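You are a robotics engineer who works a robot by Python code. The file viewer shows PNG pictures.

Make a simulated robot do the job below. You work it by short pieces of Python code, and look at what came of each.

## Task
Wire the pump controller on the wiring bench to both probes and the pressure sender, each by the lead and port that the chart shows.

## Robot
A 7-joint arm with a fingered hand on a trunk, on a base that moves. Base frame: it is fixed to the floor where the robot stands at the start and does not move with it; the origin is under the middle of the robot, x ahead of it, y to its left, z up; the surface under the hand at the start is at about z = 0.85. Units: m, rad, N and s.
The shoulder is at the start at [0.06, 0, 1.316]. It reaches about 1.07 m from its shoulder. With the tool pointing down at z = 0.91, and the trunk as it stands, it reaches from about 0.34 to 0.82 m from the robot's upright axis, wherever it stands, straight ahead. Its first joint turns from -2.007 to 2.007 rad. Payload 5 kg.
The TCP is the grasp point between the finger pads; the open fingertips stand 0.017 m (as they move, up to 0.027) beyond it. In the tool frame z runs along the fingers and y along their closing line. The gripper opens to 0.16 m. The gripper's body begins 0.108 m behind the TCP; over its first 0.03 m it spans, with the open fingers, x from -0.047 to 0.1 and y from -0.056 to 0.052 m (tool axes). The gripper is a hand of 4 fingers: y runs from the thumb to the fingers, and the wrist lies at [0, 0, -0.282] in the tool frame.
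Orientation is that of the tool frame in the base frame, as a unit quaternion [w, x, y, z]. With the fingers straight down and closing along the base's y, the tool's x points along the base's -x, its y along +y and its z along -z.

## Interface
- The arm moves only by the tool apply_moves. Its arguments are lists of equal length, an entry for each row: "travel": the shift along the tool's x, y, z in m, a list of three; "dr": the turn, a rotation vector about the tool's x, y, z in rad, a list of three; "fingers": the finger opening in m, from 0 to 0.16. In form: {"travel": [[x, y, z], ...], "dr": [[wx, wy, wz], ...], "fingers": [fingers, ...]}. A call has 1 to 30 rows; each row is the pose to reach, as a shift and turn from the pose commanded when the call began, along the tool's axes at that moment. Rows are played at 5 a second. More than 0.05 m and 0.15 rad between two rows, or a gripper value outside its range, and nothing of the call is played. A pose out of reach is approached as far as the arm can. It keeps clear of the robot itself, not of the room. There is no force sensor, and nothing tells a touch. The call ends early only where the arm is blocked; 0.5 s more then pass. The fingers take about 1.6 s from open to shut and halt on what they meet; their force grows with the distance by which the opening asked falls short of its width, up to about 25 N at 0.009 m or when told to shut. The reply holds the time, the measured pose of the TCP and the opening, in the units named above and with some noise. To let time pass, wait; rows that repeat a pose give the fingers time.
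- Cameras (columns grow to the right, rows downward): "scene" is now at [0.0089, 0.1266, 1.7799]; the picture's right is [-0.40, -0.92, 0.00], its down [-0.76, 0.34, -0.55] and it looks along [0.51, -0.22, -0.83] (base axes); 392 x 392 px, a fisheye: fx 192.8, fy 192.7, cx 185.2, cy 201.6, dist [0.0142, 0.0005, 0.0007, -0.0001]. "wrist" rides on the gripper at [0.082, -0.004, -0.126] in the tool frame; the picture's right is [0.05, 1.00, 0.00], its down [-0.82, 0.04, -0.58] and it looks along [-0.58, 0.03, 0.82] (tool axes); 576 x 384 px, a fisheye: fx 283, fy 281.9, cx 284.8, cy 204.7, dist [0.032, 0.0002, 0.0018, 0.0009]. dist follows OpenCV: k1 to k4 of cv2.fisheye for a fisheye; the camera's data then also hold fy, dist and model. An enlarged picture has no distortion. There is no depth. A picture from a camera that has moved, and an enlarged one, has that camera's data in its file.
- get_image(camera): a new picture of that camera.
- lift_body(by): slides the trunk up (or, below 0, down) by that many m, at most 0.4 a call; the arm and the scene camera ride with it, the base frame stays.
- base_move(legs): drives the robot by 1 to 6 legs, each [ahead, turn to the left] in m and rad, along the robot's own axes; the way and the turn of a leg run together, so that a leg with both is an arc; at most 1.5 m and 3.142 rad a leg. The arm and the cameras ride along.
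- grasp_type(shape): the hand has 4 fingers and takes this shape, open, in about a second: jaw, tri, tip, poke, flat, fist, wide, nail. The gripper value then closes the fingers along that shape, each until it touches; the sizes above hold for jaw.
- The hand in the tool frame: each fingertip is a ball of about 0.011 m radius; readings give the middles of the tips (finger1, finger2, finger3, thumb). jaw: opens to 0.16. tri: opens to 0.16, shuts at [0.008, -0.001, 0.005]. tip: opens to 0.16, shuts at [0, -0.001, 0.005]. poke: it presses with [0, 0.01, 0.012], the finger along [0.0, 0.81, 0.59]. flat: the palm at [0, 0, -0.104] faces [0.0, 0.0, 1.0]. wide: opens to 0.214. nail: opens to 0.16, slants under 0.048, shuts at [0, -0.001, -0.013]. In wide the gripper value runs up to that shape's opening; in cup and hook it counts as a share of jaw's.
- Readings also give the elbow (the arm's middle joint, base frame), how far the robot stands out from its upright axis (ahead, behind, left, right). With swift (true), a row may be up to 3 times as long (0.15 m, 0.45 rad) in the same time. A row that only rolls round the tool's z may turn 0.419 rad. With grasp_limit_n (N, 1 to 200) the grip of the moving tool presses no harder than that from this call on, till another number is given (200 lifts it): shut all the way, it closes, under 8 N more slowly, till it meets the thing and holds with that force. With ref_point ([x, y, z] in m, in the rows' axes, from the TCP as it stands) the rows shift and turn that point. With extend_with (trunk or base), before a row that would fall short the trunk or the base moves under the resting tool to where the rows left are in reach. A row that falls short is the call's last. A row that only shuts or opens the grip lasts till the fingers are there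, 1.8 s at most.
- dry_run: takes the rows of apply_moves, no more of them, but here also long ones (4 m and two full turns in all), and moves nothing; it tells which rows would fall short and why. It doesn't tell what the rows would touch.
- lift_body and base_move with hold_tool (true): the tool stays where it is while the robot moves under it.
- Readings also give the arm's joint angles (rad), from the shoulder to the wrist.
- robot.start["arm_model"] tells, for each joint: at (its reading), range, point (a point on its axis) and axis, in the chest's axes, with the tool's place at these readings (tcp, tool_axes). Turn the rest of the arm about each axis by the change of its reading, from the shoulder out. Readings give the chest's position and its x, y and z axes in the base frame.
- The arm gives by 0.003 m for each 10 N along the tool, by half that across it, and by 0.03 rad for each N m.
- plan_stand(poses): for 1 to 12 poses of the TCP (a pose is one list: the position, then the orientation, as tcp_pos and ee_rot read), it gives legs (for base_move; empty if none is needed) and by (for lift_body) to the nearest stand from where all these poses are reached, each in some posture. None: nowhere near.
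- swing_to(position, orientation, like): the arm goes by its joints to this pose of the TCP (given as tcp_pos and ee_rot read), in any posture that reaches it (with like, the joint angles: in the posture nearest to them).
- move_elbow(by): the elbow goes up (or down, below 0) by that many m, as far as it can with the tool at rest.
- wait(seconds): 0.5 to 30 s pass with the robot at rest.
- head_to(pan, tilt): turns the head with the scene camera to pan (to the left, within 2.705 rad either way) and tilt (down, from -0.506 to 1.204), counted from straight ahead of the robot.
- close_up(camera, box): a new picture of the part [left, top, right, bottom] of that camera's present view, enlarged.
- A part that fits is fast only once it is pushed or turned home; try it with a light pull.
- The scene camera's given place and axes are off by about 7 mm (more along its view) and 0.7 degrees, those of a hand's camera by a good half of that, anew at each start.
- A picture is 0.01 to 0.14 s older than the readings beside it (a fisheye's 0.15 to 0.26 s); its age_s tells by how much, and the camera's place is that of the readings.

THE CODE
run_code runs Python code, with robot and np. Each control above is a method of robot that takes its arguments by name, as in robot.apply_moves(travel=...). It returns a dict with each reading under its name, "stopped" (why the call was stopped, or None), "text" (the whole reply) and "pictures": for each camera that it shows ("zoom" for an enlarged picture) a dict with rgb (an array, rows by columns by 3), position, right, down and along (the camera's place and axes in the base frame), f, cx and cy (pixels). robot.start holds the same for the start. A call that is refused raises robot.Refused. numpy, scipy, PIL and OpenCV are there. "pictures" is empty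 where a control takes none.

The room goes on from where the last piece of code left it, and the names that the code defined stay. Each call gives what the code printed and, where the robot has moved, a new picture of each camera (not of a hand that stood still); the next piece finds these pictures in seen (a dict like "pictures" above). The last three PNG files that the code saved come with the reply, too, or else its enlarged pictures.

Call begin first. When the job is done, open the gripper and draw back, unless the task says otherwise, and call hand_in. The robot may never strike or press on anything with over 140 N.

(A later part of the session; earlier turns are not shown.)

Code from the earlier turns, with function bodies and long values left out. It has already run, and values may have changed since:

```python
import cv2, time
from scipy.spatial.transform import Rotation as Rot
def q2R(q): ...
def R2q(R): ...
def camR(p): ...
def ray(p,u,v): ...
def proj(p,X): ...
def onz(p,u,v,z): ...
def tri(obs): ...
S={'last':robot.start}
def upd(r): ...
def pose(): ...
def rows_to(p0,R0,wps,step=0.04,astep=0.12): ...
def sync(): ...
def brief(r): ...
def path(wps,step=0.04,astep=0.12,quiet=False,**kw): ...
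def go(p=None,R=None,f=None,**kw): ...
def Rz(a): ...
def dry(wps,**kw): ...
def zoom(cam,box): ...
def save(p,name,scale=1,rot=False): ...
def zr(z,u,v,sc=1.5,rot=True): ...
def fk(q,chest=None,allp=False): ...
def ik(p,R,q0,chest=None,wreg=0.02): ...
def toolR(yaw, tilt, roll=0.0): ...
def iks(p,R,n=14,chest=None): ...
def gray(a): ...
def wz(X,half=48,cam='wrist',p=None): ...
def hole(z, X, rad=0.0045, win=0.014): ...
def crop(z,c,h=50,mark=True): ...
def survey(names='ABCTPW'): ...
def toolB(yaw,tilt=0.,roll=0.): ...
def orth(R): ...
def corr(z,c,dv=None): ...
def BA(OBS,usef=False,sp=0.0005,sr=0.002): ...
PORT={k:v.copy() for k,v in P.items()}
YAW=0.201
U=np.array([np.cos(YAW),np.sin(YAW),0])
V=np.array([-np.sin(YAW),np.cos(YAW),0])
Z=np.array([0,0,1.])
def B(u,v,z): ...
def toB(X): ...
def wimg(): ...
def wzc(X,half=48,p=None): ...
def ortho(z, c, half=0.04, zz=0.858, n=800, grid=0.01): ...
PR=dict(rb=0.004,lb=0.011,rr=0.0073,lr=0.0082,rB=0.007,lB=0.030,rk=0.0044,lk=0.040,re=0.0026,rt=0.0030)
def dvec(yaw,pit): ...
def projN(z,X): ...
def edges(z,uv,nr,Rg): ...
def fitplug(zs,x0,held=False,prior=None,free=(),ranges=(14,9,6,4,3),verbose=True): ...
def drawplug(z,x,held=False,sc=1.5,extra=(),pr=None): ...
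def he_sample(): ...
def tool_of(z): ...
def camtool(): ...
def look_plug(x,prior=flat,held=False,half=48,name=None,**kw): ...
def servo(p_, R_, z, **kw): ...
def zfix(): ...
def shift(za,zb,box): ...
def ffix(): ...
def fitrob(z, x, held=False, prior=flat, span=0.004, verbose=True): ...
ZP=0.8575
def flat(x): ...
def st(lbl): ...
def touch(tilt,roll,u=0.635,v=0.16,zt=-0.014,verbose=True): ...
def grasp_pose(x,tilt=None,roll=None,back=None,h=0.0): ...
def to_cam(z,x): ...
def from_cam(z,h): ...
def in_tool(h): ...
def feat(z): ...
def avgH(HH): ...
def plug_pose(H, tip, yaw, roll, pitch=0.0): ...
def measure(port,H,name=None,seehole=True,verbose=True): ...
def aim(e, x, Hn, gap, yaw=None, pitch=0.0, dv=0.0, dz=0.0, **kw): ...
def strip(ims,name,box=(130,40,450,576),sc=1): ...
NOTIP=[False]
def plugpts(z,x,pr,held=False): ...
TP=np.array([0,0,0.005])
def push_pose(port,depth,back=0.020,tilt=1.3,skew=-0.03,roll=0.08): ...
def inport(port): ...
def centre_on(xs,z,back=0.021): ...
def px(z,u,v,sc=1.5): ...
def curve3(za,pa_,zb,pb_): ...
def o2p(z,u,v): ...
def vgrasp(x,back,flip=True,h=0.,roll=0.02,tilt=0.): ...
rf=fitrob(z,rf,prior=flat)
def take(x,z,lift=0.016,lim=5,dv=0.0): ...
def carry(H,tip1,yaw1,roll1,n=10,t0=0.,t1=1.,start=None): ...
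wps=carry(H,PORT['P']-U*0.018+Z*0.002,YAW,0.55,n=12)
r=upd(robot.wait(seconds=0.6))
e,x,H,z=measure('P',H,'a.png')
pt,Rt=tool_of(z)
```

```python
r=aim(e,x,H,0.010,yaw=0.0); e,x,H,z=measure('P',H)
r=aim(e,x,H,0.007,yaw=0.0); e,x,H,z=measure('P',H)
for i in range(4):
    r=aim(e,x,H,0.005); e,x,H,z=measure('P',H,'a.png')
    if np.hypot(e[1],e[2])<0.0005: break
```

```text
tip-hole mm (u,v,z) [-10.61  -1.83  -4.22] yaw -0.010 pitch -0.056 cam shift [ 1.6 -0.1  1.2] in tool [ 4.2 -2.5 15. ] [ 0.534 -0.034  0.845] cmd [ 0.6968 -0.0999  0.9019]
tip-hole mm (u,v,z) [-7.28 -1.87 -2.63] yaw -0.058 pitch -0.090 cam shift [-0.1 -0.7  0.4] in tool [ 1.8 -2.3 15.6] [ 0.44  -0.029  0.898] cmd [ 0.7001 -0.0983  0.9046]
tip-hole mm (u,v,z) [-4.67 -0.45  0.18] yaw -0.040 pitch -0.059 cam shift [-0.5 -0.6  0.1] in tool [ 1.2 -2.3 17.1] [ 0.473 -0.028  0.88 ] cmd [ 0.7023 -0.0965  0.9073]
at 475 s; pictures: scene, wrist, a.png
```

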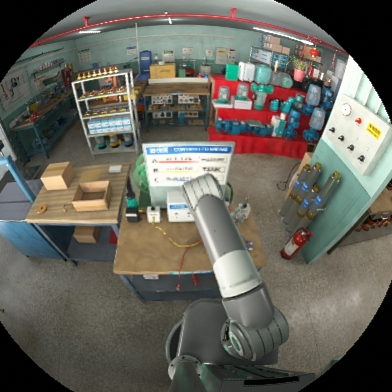

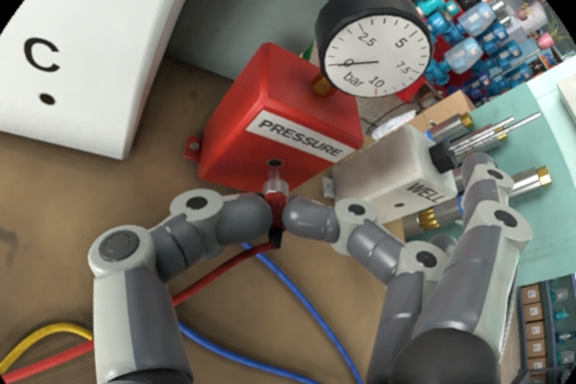

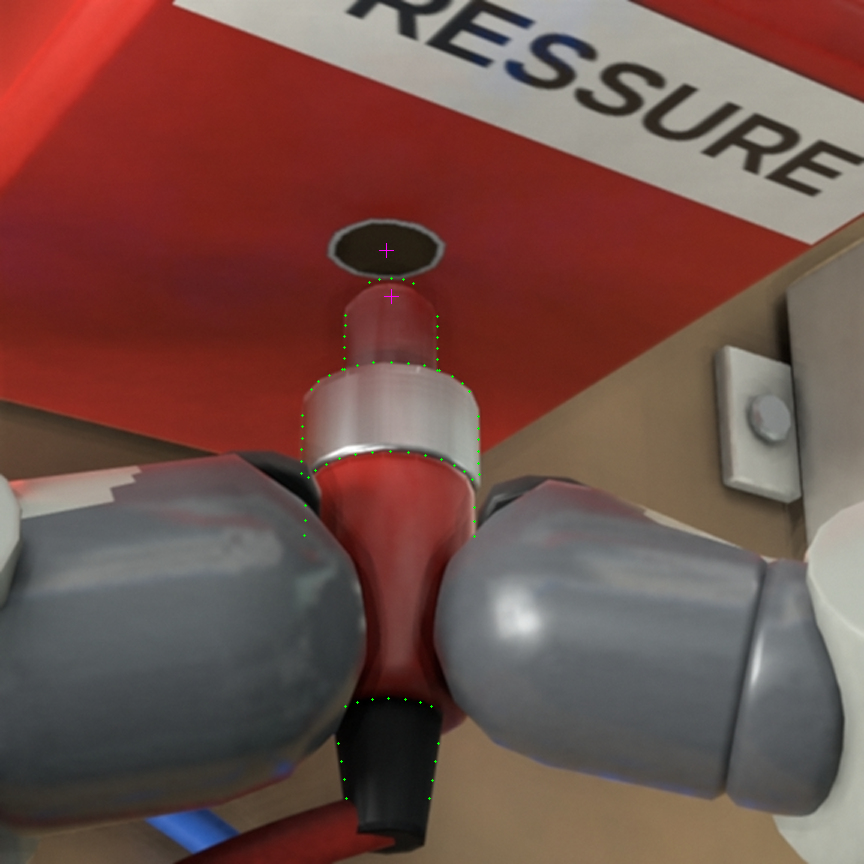

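```python
ims=[z]
r=go(S['cmd'][0]+B(0.0085,0.0005,0.0002),step=0.003,quiet=True); ims.append(zfix()); print(r['width'],r['fingertips'])
strip(ims,'a.png',box=(60,0,516,576),sc=1.3)
```

```text
0.0013 [[0.0299, 0.1097, -0.0041], [0.0003, 0.0078, -0.0132], [-0.0292, 0.1105, -0.0042], [0.0, -0.014, -0.0143]]
at 477 s; pictures: scene, wrist, a.png
```

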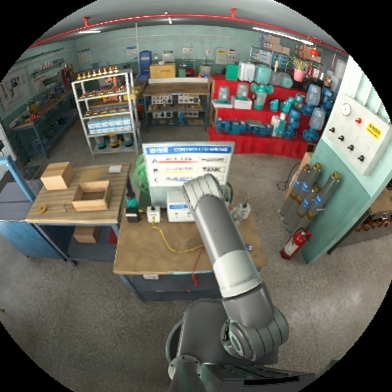

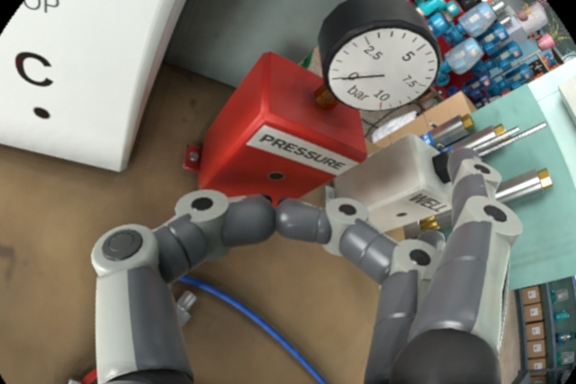

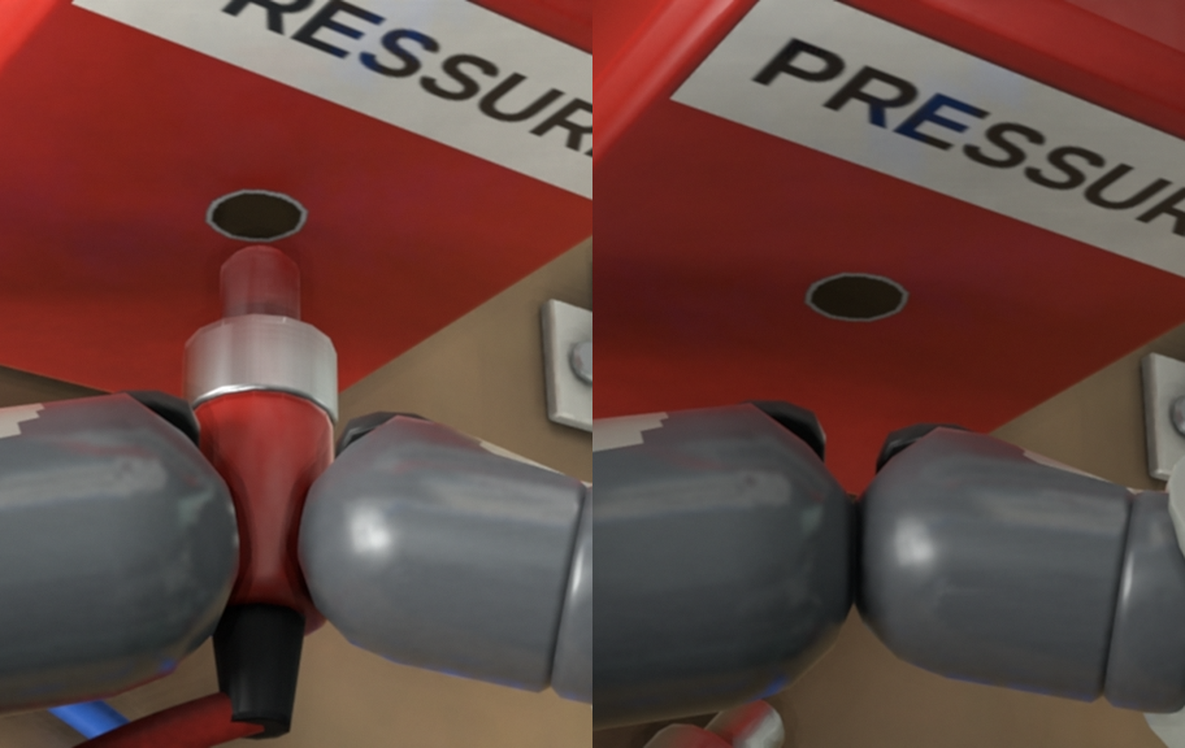

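```python
r=go(S['cmd'][0]-U*0.03+Z*0.02,f=0.03,step=0.02,quiet=True,grasp_limit_n=200)
r=go(B(0.60,-0.03,1.0),toolR(YAW,0.7,0.0),0.16,step=0.035,astep=0.12,quiet=True); upd(robot.wait(seconds=0.5))
p=wimg(); save(ortho(p,[0.60,0.02],half=0.25,zz=0.855,grid=0.05),'a.png')
save(zoom('scene',[135,195,255,315]),'b.png',2)
```

```text
at 486 s; pictures: scene, wrist, a.png, b.png
```

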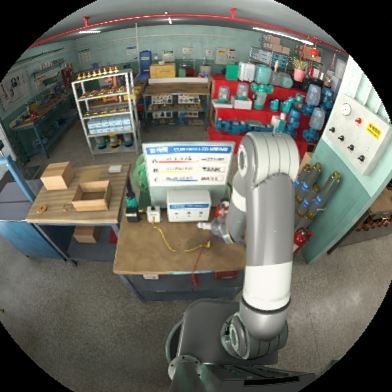

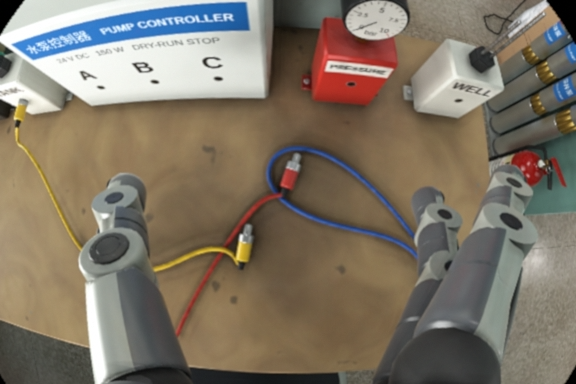

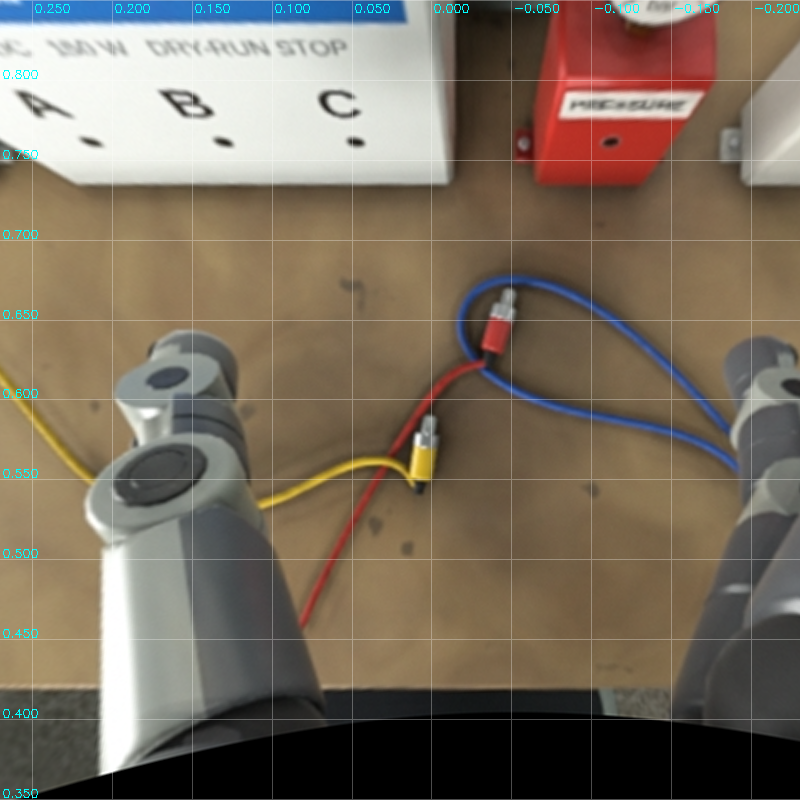

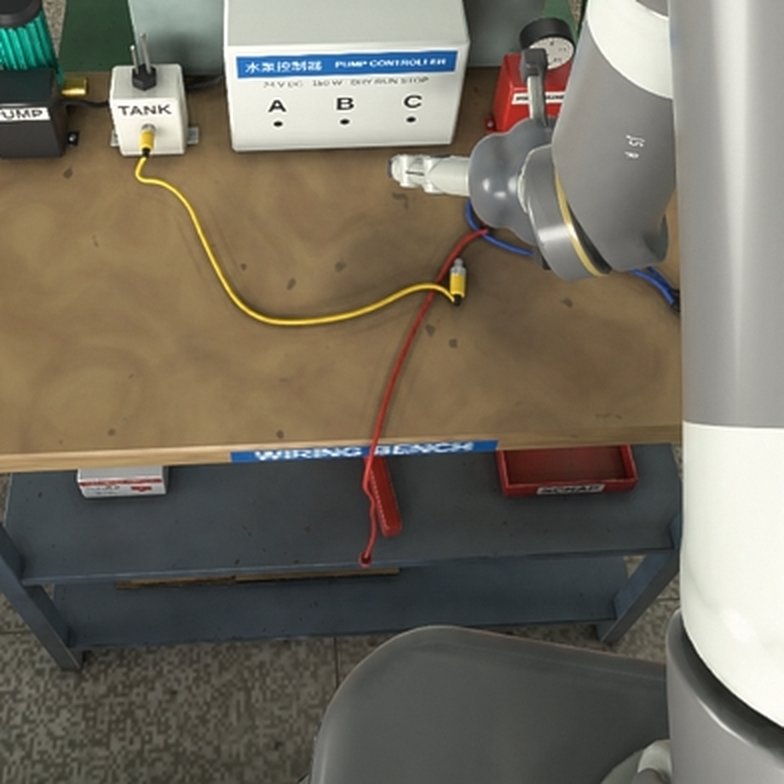

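```python
za=wzc(B(0.64,-0.04,ZP),60); sa=zoom('scene',[172,262,212,302])
upd(robot.wait(seconds=2.0))
zb=wzc(B(0.64,-0.04,ZP),60); sb=zoom('scene',[172,262,212,302])
print(shift(za,zb,(230,180,350,400)),shift(sa,sb,(150,200,240,260)))
save(zb,'a.png',1.3); save(sb,'b.png',2)
```

```text
(0, 0, 1.0) (1, 1, 0.91)
at 488 s; pictures: scene, wrist, a.png, b.png
```

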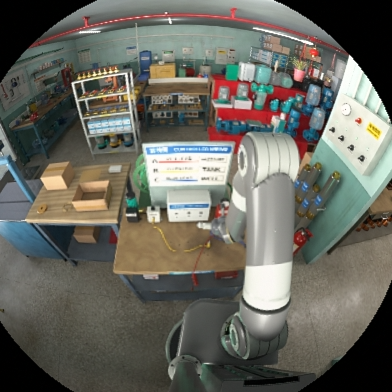

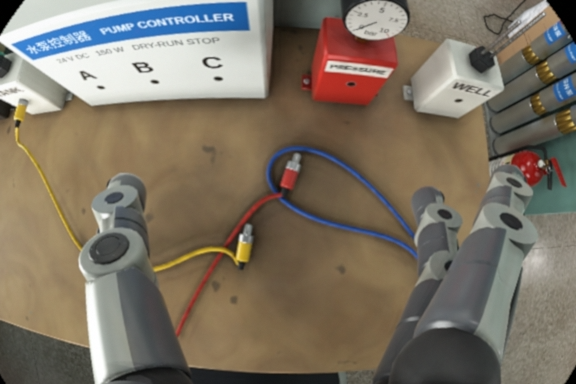

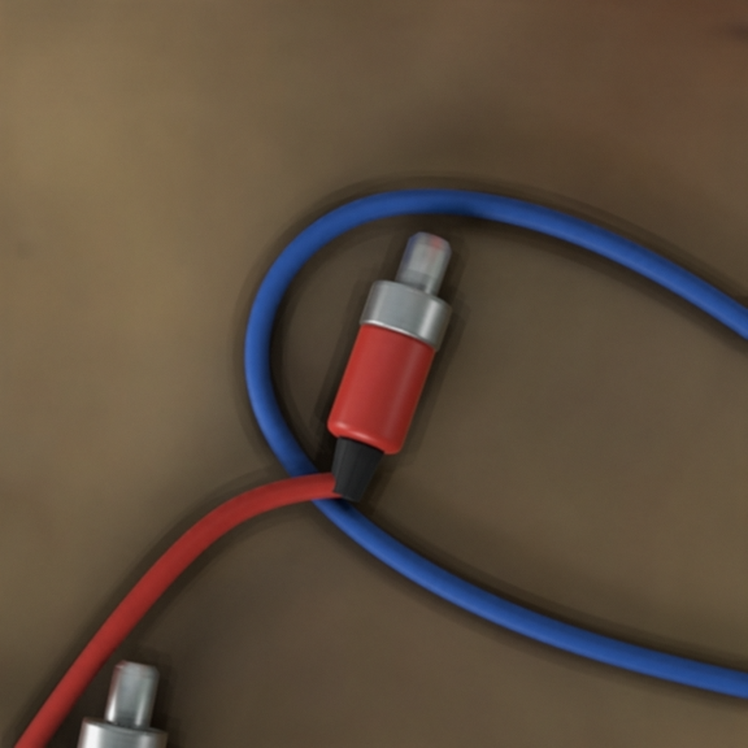

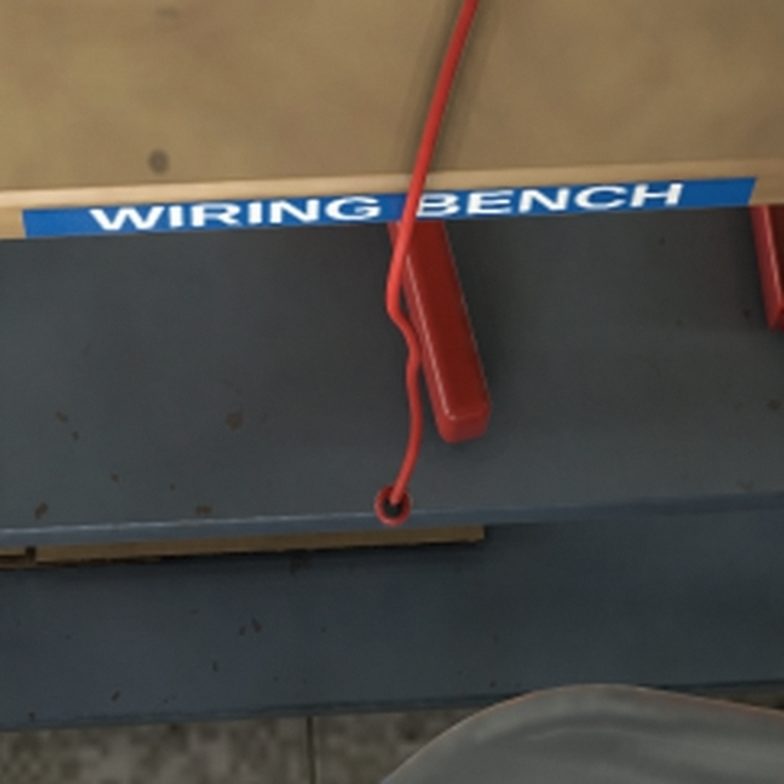

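```python
d=ray(sb,*px(sb,393,505,2)); 
for zz_ in (0.7,0.65,0.6,0.55,0.5): print(toB(sb['position']+d*(zz_-sb['position'][2])/d[2]))
print(S['last']['text'])
P1=B(0.46,0.10,1.05)
wps=[(P1,toolR(YAW,0.0)),(P1,toolR(YAW+1.57,0.0)),(P1,toolB(YAW,0.0))]
print(dry(wps))
r=path([(B(0.52,0.08,1.05),toolR(YAW,0.2),0.06),(P1,toolR(YAW+1.57,0.0)),(P1,toolB(YAW,0.0))],step=0.035,astep=0.14); print(r['text'])
wps=[(B(0.34,0.09,0.95),toolB(YAW,0.3)),(B(0.34,0.09,0.75),toolB(YAW,0.5)),(B(0.39,0.09,0.58),toolB(YAW,0.56))]
print(dry(wps))
```

```text
[0.3534 0.1057 0.7   ]
[0.3671 0.1031 0.65  ]
[0.3807 0.1006 0.6   ]
[0.3944 0.098  0.55  ]
[0.408  0.0955 0.5   ]
time_s: 488.0
tcp_pos: [0.5947, 0.0904, 1.0024]
ee_rot: [-0.033, 0.935, 0.094, 0.341]
width: 0.1596
shape: nail
fingertips: [[0.03, 0.1247, -0.0151], [-0.0001, 0.0898, 0.0057], [-0.03, 0.1251, -0.0154], [-0.0004, -0.0924, 0.004]]
joint angles: [-0.258, 0.648, -0.11, 2.349, 0.038, -0.648, 1.864]
elbow: [0.3163, 0.0622, 1.6007]
trunk travel left (down, up): [-0.925, 0.065]
robot x, y, heading: [0.0049, -0.0008, -0.002]
stands out: [0.65, 0.302, 0.345, 0.345]
chest position: [0.0004, -0.0005, 1.3154]
chest axes: [[1.0, 0.0, -0.0001], [0.0, 1.0, -0.0001], [0.0001, 0.0001, 1.0]]
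head pan, tilt: [0.148, 0.848]
every row is in reach
fingertips at the last pose, as now bent (base frame): [[0.377, 0.306, 1.066], [0.414, 0.278, 1.045], [0.436, 0.318, 1.066], [0.45, 0.098, 1.047]]
t 494.4 pos [0.4321 0.1894 1.0507] err(mm) [ 1.3 -0.4  0.7] rot err [-0.002 -0.002  0.005] w 0.0602 stopped None
time_s: 494.4
tcp_pos: [0.4321, 0.1894, 1.0507]
ee_rot: [0.001, -0.103, 0.995, -0.001]
width: 0.0602
shape: nail
fingertips: [[0.0299, 0.1214, -0.0134], [-0.0004, 0.0394, -0.0022], [-0.0291, 0.1221, -0.0112], [-0.0003, -0.0425, -0.0053]]
joint angles: [0.141, 0.511, 0.695, 2.22, -0.771, 0.696, -0.963]
elbow: [0.2766, -0.0069, 1.638]
joints allow a turn about the tool's z of: [6.283, -2.269]
trunk travel left (down, up): [-0.925, 0.065]
robot x, y, heading: [0.0049, -0.0008, -0.002]
stands out: [0.499, 0.302, 0.345, 0.345]
chest position: [-0.001, 0.0007, 1.3157]
chest axes: [[1.0, 0.0, -0.0001], [0.0, 1.0, -0.0001], [0.0001, 0.0001, 1.0]]
head pan, tilt: [0.148, 0.848]
would fall short: row 1, 2, 3 (row 1: joint 4 at its end (1 is at the shoulder); short by 0.06 m and 0.105 rad; another posture of the arm reaches the last pose; with extend_with the robot looks for a place from which the rows are in reach)
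fingertips at the last pose, as now bent (base frame): [[0.309, 0.278, 0.576], [0.356, 0.204, 0.583], [0.359, 0.288, 0.607], [0.371, 0.122, 0.586]]
at 494 s; pictures: scene, wrist
```

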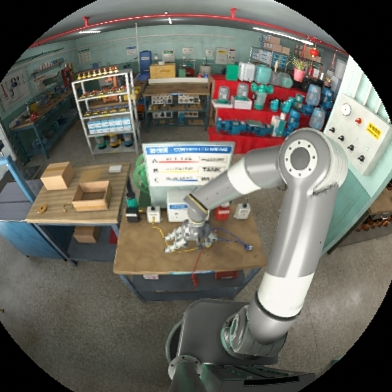

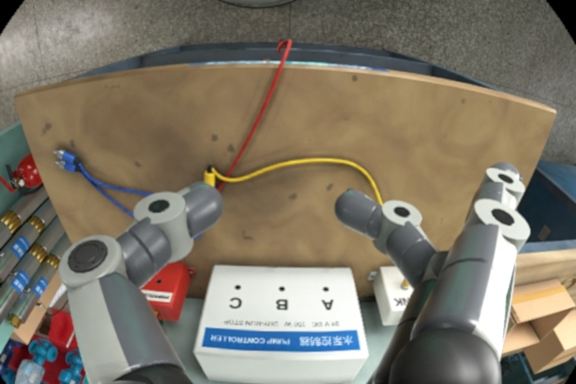

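```python
r=upd(robot.head_to(pan=2.6,tilt=1.0)); pa=robot.get_image(camera='scene')['pictures']['scene']
r=upd(robot.head_to(pan=-2.6,tilt=1.0)); pb=robot.get_image(camera='scene')['pictures']['scene']
ims=[]
for p in (pa,pb):
    a=cv2.resize(p['rgb'].astype(np.uint8),None,fx=2,fy=2,interpolation=cv2.INTER_CUBIC)
    for xx in (-0.35,-0.5,-0.65,-0.8):
        for yy in np.linspace(-0.4,0.4,5):
            u=proj(p,[xx,yy,0])*2; cv2.circle(a,(int(u[0]),int(u[1])),3,(0,255,0),-1)
    ims.append(a)
save(np.hstack(ims),'a.png')
r=upd(robot.head_to(pan=0.2,tilt=0.9))
```

```text
at 504 s; pictures: scene, wrist, a.png
```

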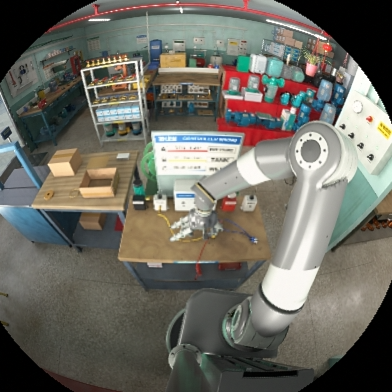

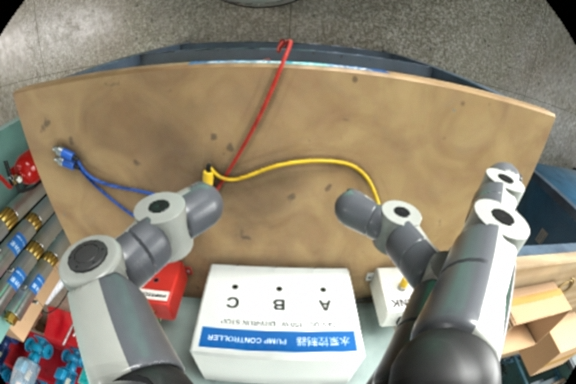

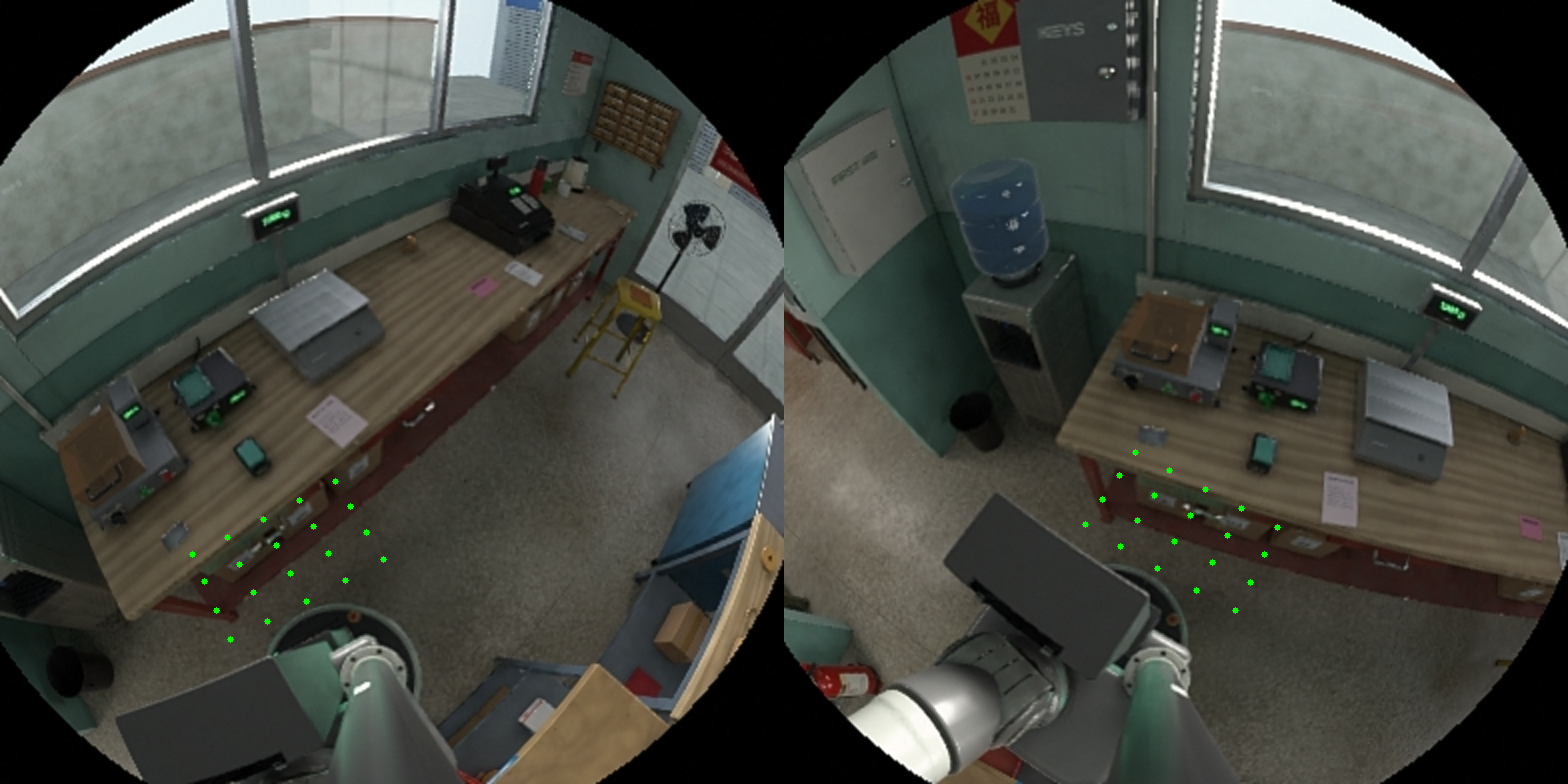

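```python
print(toB(onz(pa,60,305,0.9)),toB(onz(pa,250,168,0.9)))
for name,wps in dict(
  a=[(B(0.34,0.30,1.0),toolB(YAW,0.0)),(B(0.34,0.30,0.80),toolB(YAW,0.1)),(B(0.34,0.28,0.68),toolB(YAW-0.3,0.4)),(B(0.35,0.14,0.64),toolB(YAW-0.3,0.5)),(B(0.39,0.10,0.56),toolB(YAW-0.3,0.56))],
  b=[(B(0.34,0.30,1.0),toolB(YAW,0.0)),(B(0.34,0.30,0.80),toolB(YAW,0.1)),(B(0.34,0.28,0.68),toolB(YAW,0.4)),(B(0.35,0.12,0.64),toolB(YAW,0.5)),(B(0.39,0.10,0.56),toolB(YAW,0.56))],
  c=[(B(0.34,-0.20,1.0),toolB(YAW,0.0)),(B(0.34,-0.20,0.80),toolB(YAW,0.1)),(B(0.34,-0.18,0.68),toolB(YAW,0.4)),(B(0.35,0.06,0.64),toolB(YAW,0.5)),(B(0.39,0.10,0.56),toolB(YAW,0.56))]).items():
    print(name,dry(wps))
q=np.array(S['last']['joint angles'])
for q in iks(B(0.39,0.10,0.56),toolB(YAW,0.56),8): print(np.round(q,2),toB(fk(q,allp=True)[3]))
```

```text
[-0.4691 -0.2591  0.9   ] [-0.4041  1.0781  0.9   ]
a every row is in reach
fingertips at the last pose, as now bent (base frame): [[0.343, 0.299, 0.556], [0.366, 0.215, 0.563], [0.394, 0.294, 0.587], [0.356, 0.132, 0.566]]
b would fall short: row 5 (row 5: the arm would meet the robot's body; short by 0.01 m and 0.0 rad; another posture of the arm reaches the last pose; with extend_with the robot looks for a place from which the rows are in reach)
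fingertips at the last pose, as now bent (base frame): [[0.307, 0.288, 0.556], [0.354, 0.214, 0.563], [0.357, 0.298, 0.587], [0.369, 0.132, 0.566]]
c every row is in reach
fingertips at the last pose, as now bent (base frame): [[0.307, 0.288, 0.556], [0.354, 0.214, 0.563], [0.357, 0.298, 0.587], [0.369, 0.132, 0.566]]
[ 0.71  2.28  0.51  1.75  2.59  1.33 -0.01] [ 0.2385 -0.2146  1.0378]
[-0.7   1.86  0.02  1.75  0.65 -1.18 -1.01] [0.372  0.1623 1.166 ]
[ 1.75  2.6   0.3   1.75 -0.08 -1.09  3.  ] [ 0.0067 -0.1716  0.9652]
at 504 s; pictures: scene, wrist
```

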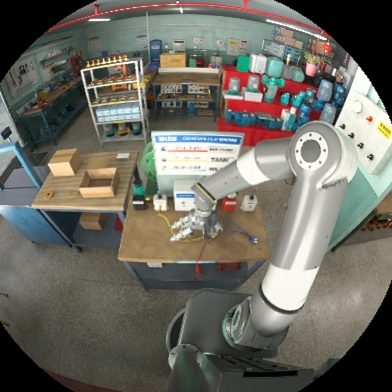

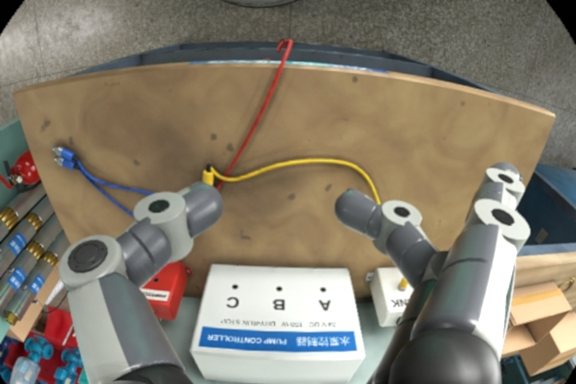

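```python
r=upd(robot.grasp_type(shape='tip')); S['f']=0.16; upd(robot.wait(seconds=0.8))
r=path([(B(0.335,0.30,1.02),toolB(YAW,0.0),0.03),(B(0.335,0.30,0.82),toolB(YAW-0.1,0.1))],step=0.03,astep=0.08); upd(robot.wait(seconds=0.5)); print(r['joint angles'],r['elbow'])
pa=wimg(); save(pa,'a.png',1.5)
r=path([(B(0.335,0.26,0.68),toolB(YAW-0.4,0.35))],step=0.025,astep=0.07); upd(robot.wait(seconds=0.5)); print(r['joint angles'],r['elbow'])
pb=wimg()
```

```text
t 509.5 pos [0.2684 0.3595 0.8183] err(mm) [ 0.  -1.3 -1.7] rot err [-0.003  0.004  0.003] w 0.03 stopped None
[-1.229, 1.009, -0.131, 2.103, -1.152, -0.031, 0.654] [0.1813, 0.3264, 1.4922]
t 511.6 pos [0.2774 0.3212 0.6802] err(mm) [ 1.1 -0.4  0.2] rot err [-0.002  0.003 -0.005] w 0.03 stopped None
[-1.719, 1.515, -0.417, 1.897, -0.452, -0.201, 0.846] [0.0189, 0.3873, 1.3001]
at 512 s; pictures: scene, wrist, a.png
```

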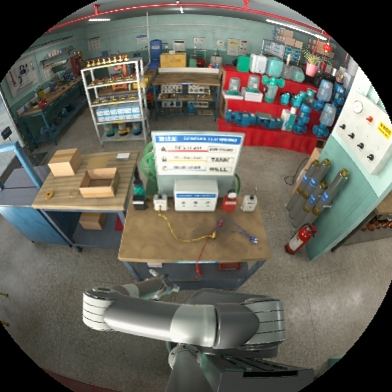

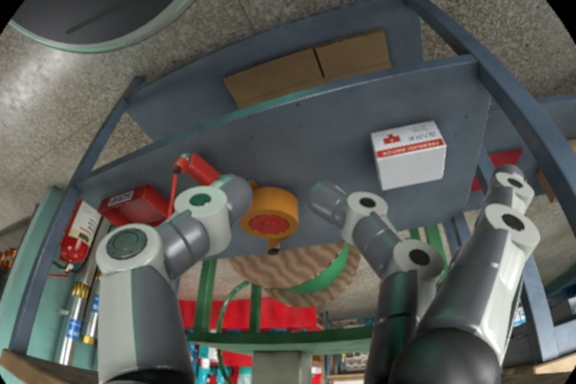

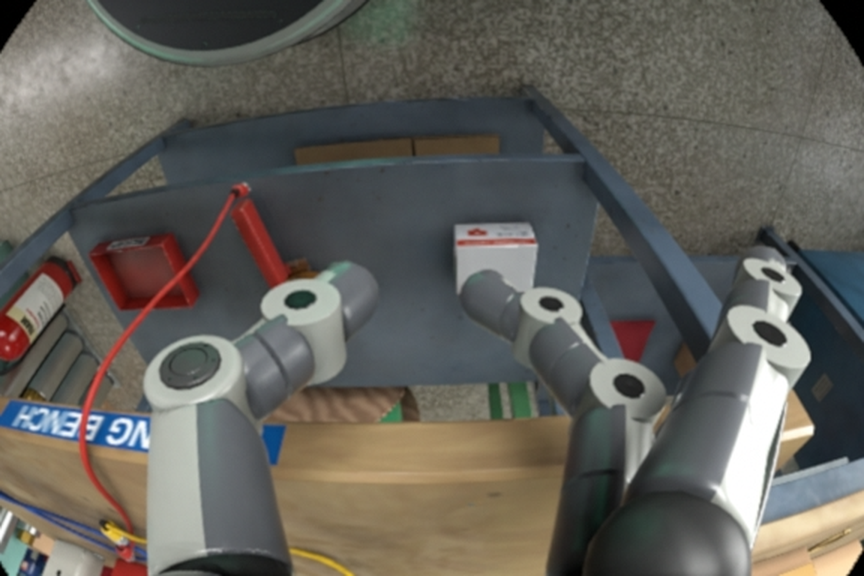

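```python
X,res=tri([(pa,*px(pa,240,190)),(pb,182,162),(sb,*px(sb,393,505,2))]); print(toB(X),res)
zb=wzc(X,40,pb); save(zb,'a.png',1.5)
r=go(B(0.335,0.15,0.64),toolB(YAW-0.3,0.5),step=0.025,astep=0.07); upd(robot.wait(seconds=0.6)); print(r['joint angles'],r['elbow'])
zc=wzc(X,48); save(zc,'b.png',1.5)
```

```text
[0.4008 0.0977 0.5392] [array([ 1.2, -1.7]), array([-2.3,  0.4]), array([-0.7, -4.7])]
t 515.1 pos [0.3015 0.2132 0.6428] err(mm) [ 3.2 -0.7  2.8] rot err [-0.001  0.002 -0.002] w 0.03 stopped None
[-1.55, 1.646, -0.251, 2.0, 0.665, -0.597, -0.202] [0.0774, 0.383, 1.2414]
at 516 s; pictures: scene, wrist, a.png, b.png
```

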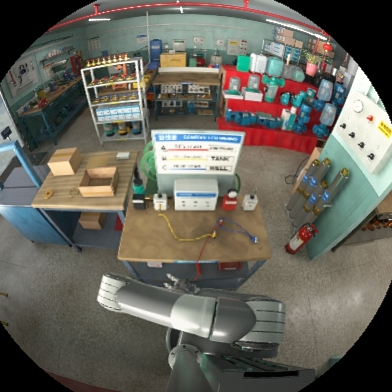

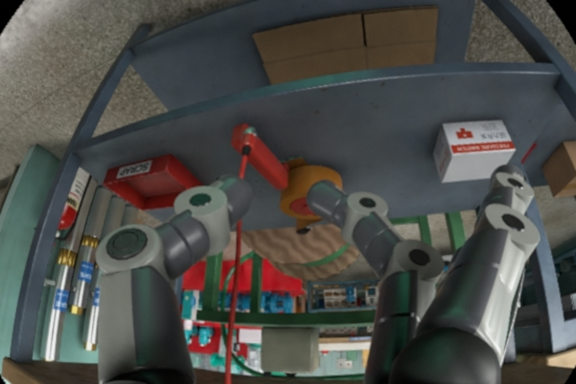

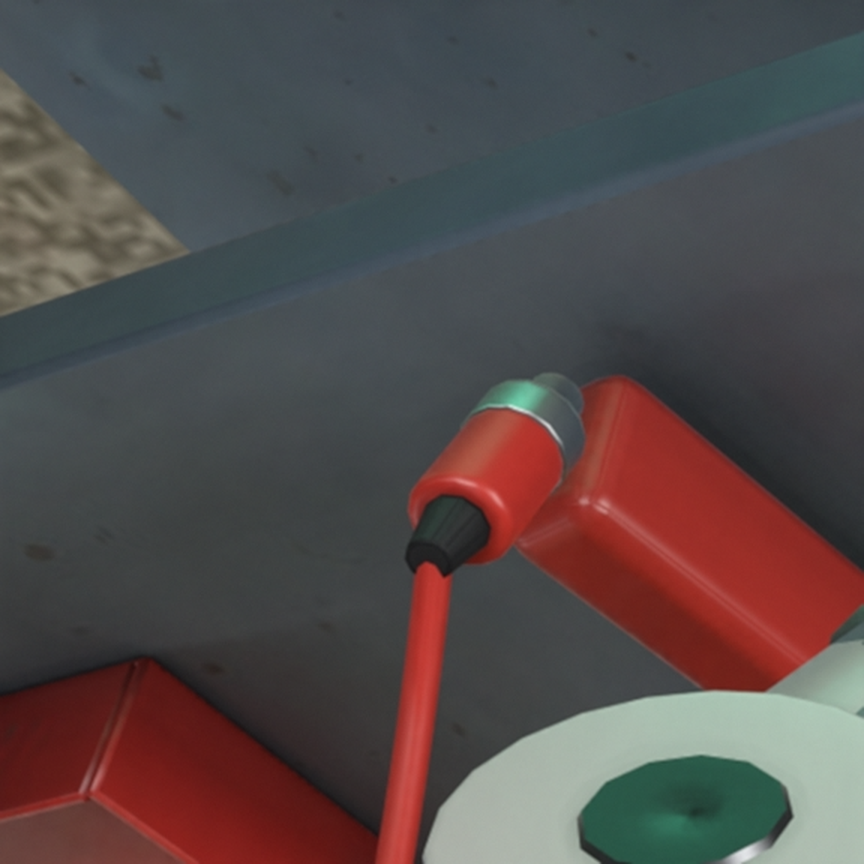

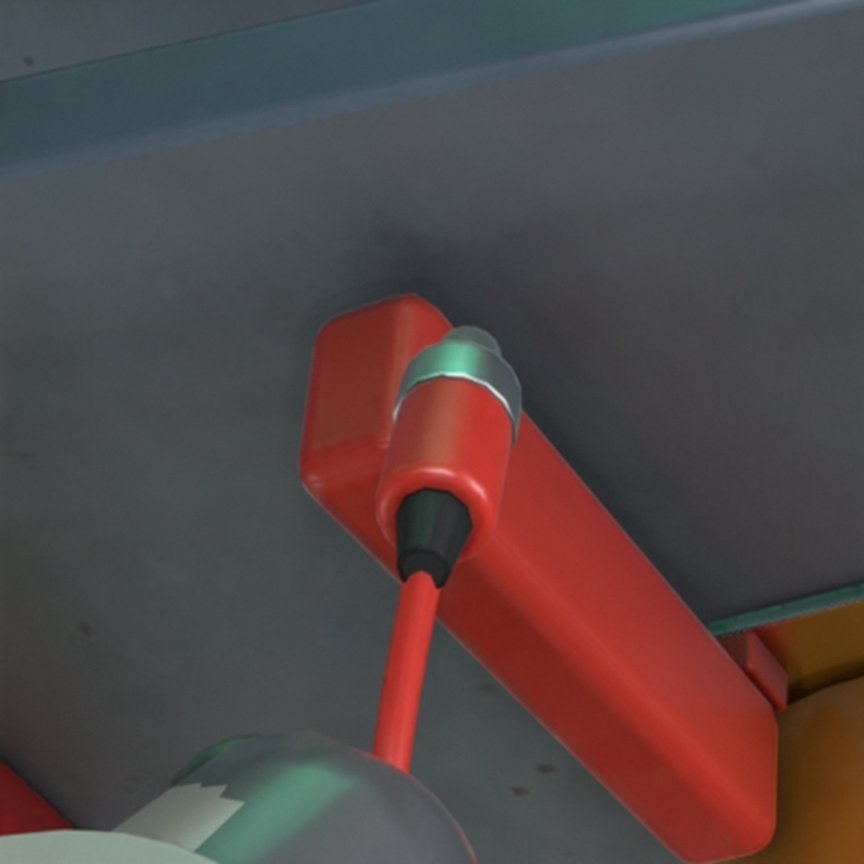

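```python
feat(zb); feat(zc)
bt,res=tri([(zb,*px(zb,428,560)),(zc,*px(zc,423,570))]); tp,res2=tri([(zb,*px(zb,557,398)),(zc,*px(zc,472,352))]); print(toB(bt),res,toB(tp),res2,np.linalg.norm(bt-tp))
d=(tp-bt)/np.linalg.norm(tp-bt); xh=np.r_[bt+d*0.0385,np.arctan2(d[1],d[0]),np.arcsin(d[2])]; print(toB(d))
NOTIP[0]=True
xh=fitplug([zb,zc],xh,ranges=(10,7,5,3)); print(toB(dvec(xh[3],xh[4])))
save(np.hstack([drawplug(zb,xh,sc=1.2),drawplug(zc,xh,sc=1.2)]),'a.png')
Xs,res=tri([(pb,470,57),(wimg(),556,66)]); print('shelf corner',toB(Xs),res)
```

```text
[0.4016 0.0943 0.5541] [array([ 0.6, -2.3]), array([-0.8,  2.7])] [0.4173 0.0905 0.5089] [array([ 0.6, -3.5]), array([-1.,  4.])] 0.04794643475345325
[ 0.327  -0.0806 -0.9416]
shoulder(uvz) [0.4145 0.0909 0.5176] yaw-bench -0.210 pitch -1.244 med res 0.92 n 130 sd [ 0.1  0.1  0.1 12.7  5. ] {}
[ 0.3135 -0.0669 -0.9472]
shelf corner [0.4209 0.4834 0.4426] [array([ 0.1, -1.2]), array([-0.4,  1.1])]
at 516 s; pictures: a.png
```

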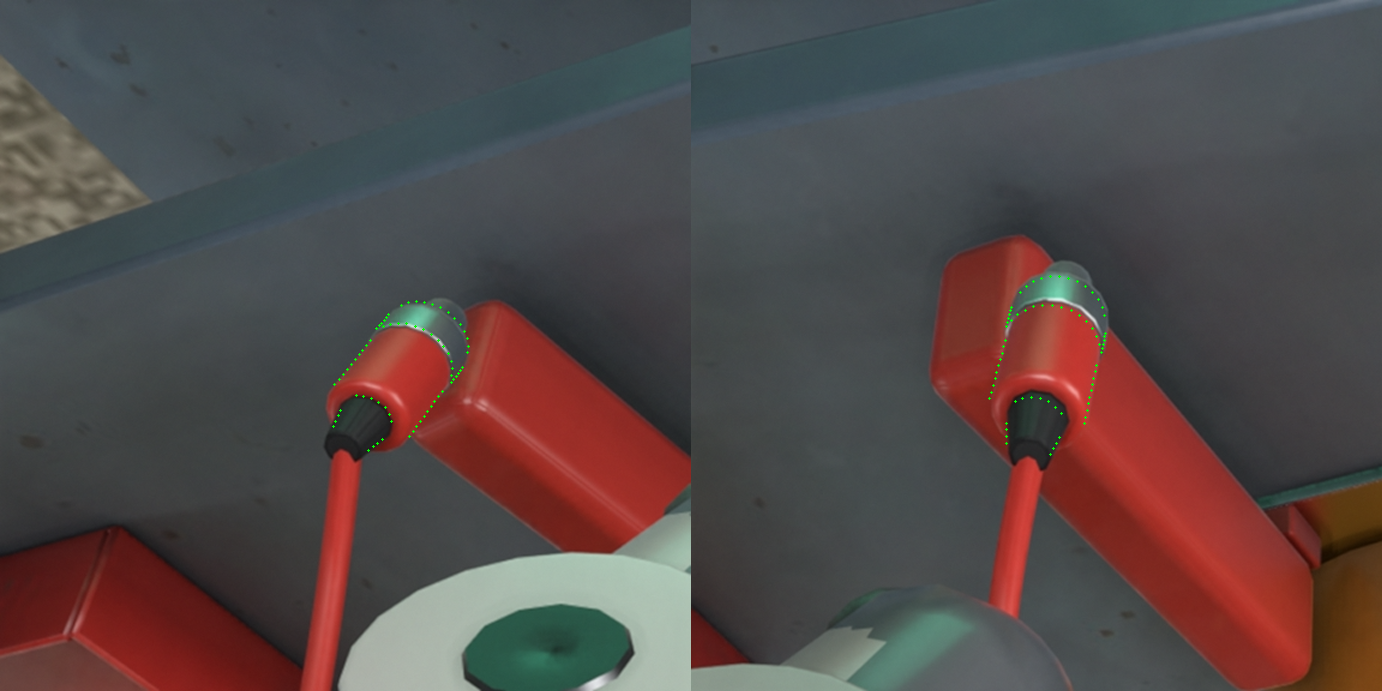

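```python
def hang_pose(x,theta=1.25,back=0.020,yref=None):
    d=dvec(x[3],x[4]); y=yref-d*(yref@d); y/=np.linalg.norm(y)
    n=np.cross(y,d)   # perpendicular to the plug, on the camera's side
    xt=np.cos(theta)*d+np.sin(theta)*n; zt=np.sin(theta)*d-np.cos(theta)*n
    R_=np.stack([xt,np.cross(zt,xt),zt],1)
    return x[:3]-d*back-R_@TP,R_,n
YR=Rz(-0.25)@V
p_,R_,n=hang_pose(xh,yref=YR); print(toB(p_),[np.round(toB(R_[:,i]),2) for i in range(3)],toB(n))
print(dry([(p_+n*0.035+Z*0.02,R_),(p_+n*0.03,R_),(p_,R_)]))
```

```text
[0.4053 0.0929 0.5405] [array([-0.77,  0.2 , -0.6 ]), array([0.24, 0.97, 0.01]), array([ 0.59, -0.14, -0.8 ])] [-0.9178  0.2344 -0.3204]
would fall short: row 1, 2, 3 (row 1: the arm would meet the robot's body; short by 0.036 m and 0.052 rad; the last pose is in reach with the trunk moved by -0.05 m; with extend_with the robot looks for a place from which the rows are in reach)
fingertips at the last pose, as now bent (base frame): [[0.352, 0.297, 0.537], [0.384, 0.196, 0.537], [0.4, 0.295, 0.573], [0.381, 0.143, 0.538]]
at 516 s; pictures: scene, wrist
```

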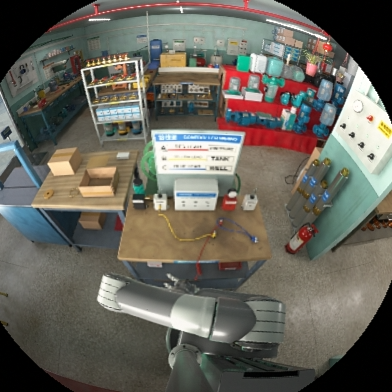

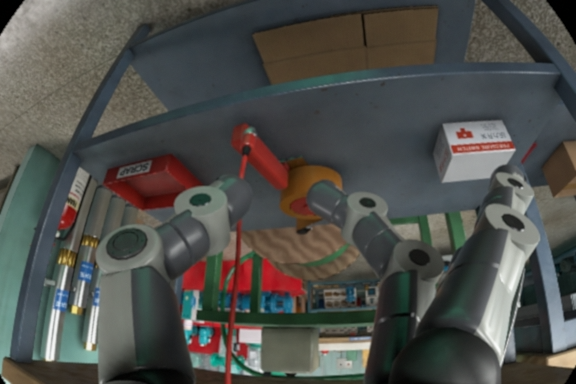

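```python
r=upd(robot.lift_body(by=-0.10,hold_tool=True)); brief(r); print(r['joint angles'],r['elbow'],r['chest position'])
print(dry([(p_+n*0.035+Z*0.02,R_),(p_+n*0.03,R_),(p_,R_)]))
```

```text
t 517.8 pos [0.3003 0.2124 0.6426] err(mm) [ 2.  -1.5  2.6] rot err [ 0.001  0.002 -0.002] w 0.03 stopped None
[-1.557, 1.396, -0.286, 2.255, 0.595, -0.611, -0.192] [0.0742, 0.3891, 1.2395] [0.0007, 0.0003, 1.2097]
every row is in reach
fingertips at the last pose, as now bent (base frame): [[0.354, 0.297, 0.538], [0.386, 0.195, 0.538], [0.402, 0.294, 0.574], [0.382, 0.142, 0.539]]
at 518 s; pictures: scene, wrist
```

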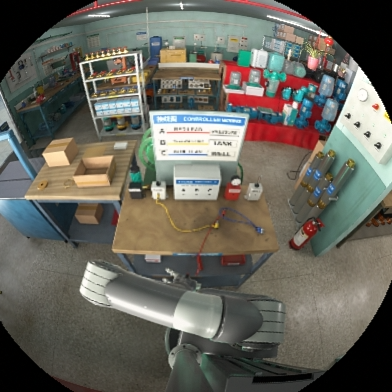

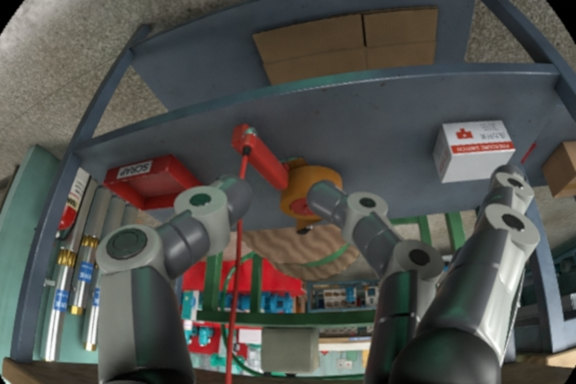

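```python
r=path([(p_+n*0.04+Z*0.03,R_),(p_+n*0.025,R_)],step=0.015,astep=0.06); upd(robot.wait(seconds=0.8)); print(r['joint angles'])
def fitgrid(z,x,span=0.004,held=False,verbose=True):
    feat(z); g=cv2.GaussianBlur(z['_g'],(0,0),2.0); gx=np.gradient(g,axis=1); gy=np.gradient(g,axis=0); Hh,Wd=g.shape[:2]; cand=[]
    rt,dn=z['right'],z['down']; d0=dvec(x[3],x[4]); w=x[:3]-z['position']; w/=np.linalg.norm(w)
    for a0 in (-0.12,-0.06,0,0.06,0.12):
        d=Rot.from_rotvec(w*a0).as_matrix()@d0; x1=np.r_[x[:3],np.arctan2(d[1],d[0]),np.arcsin(d[2])]; uv,nr,K=plugpts(z,x1,PR,held); c0=proj(z,x[:3])
        for a in np.arange(-span,span+1e-6,0.0004):
            for b in np.arange(-span,span+1e-6,0.0004):
                X=x[:3]+a*rt+b*dn; q=np.clip(np.round(uv+proj(z,X)-c0).astype(int),0,[Wd-1,Hh-1])
                m=np.linalg.norm(gx[q[:,1],q[:,0]]*nr[:,:1]+gy[q[:,1],q[:,0]]*nr[:,1:],axis=1); cand.append((np.sqrt(np.minimum(m,20)).mean(),X,x1[3:]))
    sc,X,an=max(cand,key=lambda c:c[0])
    return fitplug([z],np.r_[X,an],held=held,ranges=(8,6,4,3,3),verbose=verbose)
z=wzc(xh[:3]-dvec(xh[3],xh[4])*0.012); x=fitgrid(z,xh); save(drawplug(z,x),'a.png'); print(toB(dvec(x[3],x[4])),in_tool(to_cam(z,x)))
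```

```text
t 520.5 pos [0.3589 0.1726 0.534 ] err(mm) [ 4.  -0.5  1.5] rot err [-0.001 -0.002  0.   ] w 0.03 stopped None
[-1.459, 1.766, -0.26, 1.96, 0.841, -0.831, -0.293]
shoulder(uvz) [0.4133 0.092  0.5203] yaw-bench -0.259 pitch -1.218 med res 0.51 n 72 sd [0.4 0.  0.2 5.3 7. ] {}
[ 0.3337 -0.0886 -0.9385] (array([-0.0133,  0.0017,  0.0284]), array([ 0.2915, -0.0163,  0.9564]))
at 521 s; pictures: scene, wrist, a.png
```

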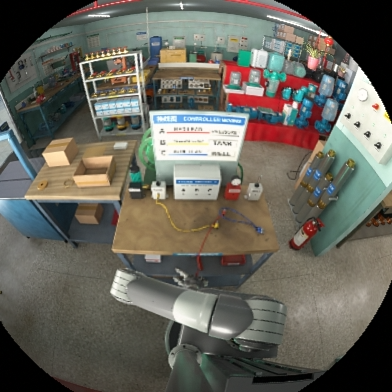

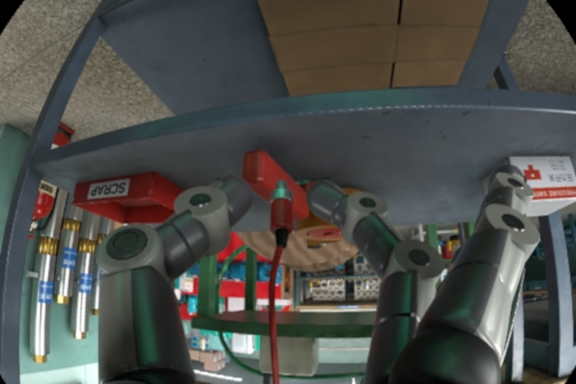

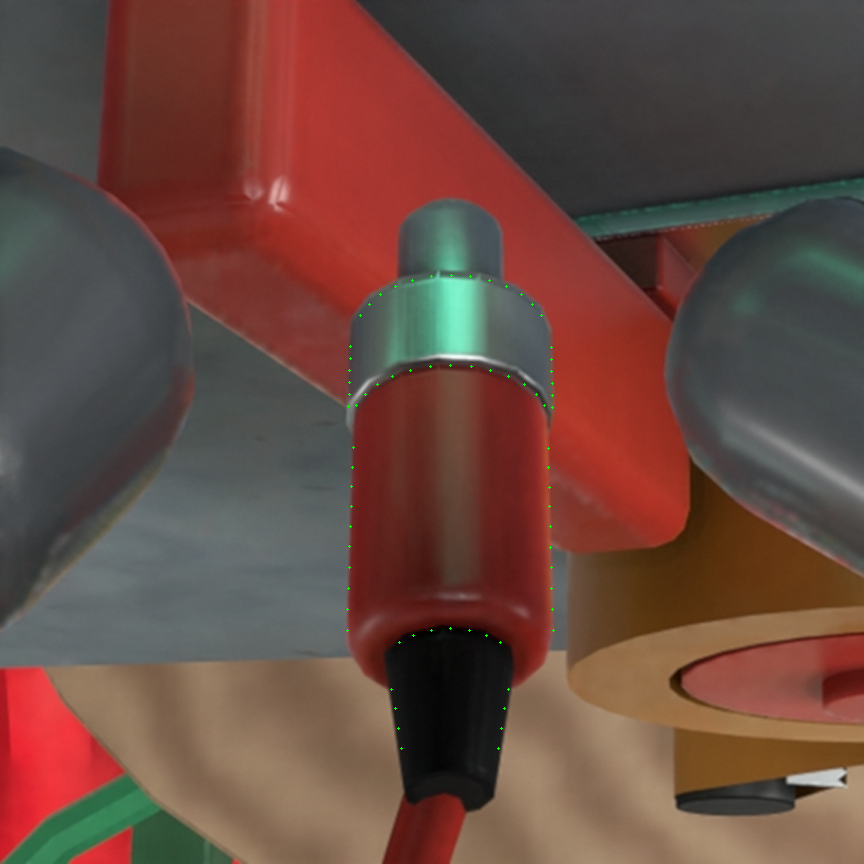

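```python
d=centre_on(x,z,0.019); print(toB(d)); r=go(S['cmd'][0]+d,f=0.022,step=0.005); upd(robot.wait(seconds=1.0))
z=wzc(x[:3]-dvec(x[3],x[4])*0.012); x=fitgrid(z,x); print(in_tool(to_cam(z,x)))
d=centre_on(x,z,0.019); print(toB(d)); save(drawplug(z,x),'a.png')
```

```text
[ 0.0181 -0.0025  0.0072]
t 522.5 pos [0.3754 0.1717 0.5418] err(mm) [ 2.2 -2.5  2.1] rot err [ 0.001 -0.     0.001] w 0.0222 stopped None
shoulder(uvz) [0.4134 0.0937 0.5202] yaw-bench -0.259 pitch -1.212 med res 0.59 n 70 sd [0.4 0.  0.2 5.7 5.9] {}
(array([0.0037, 0.0011, 0.0235]), array([ 0.2856, -0.0165,  0.9582]))
[0.0019 0.001  0.0008]
at 525 s; pictures: scene, wrist, a.png
```

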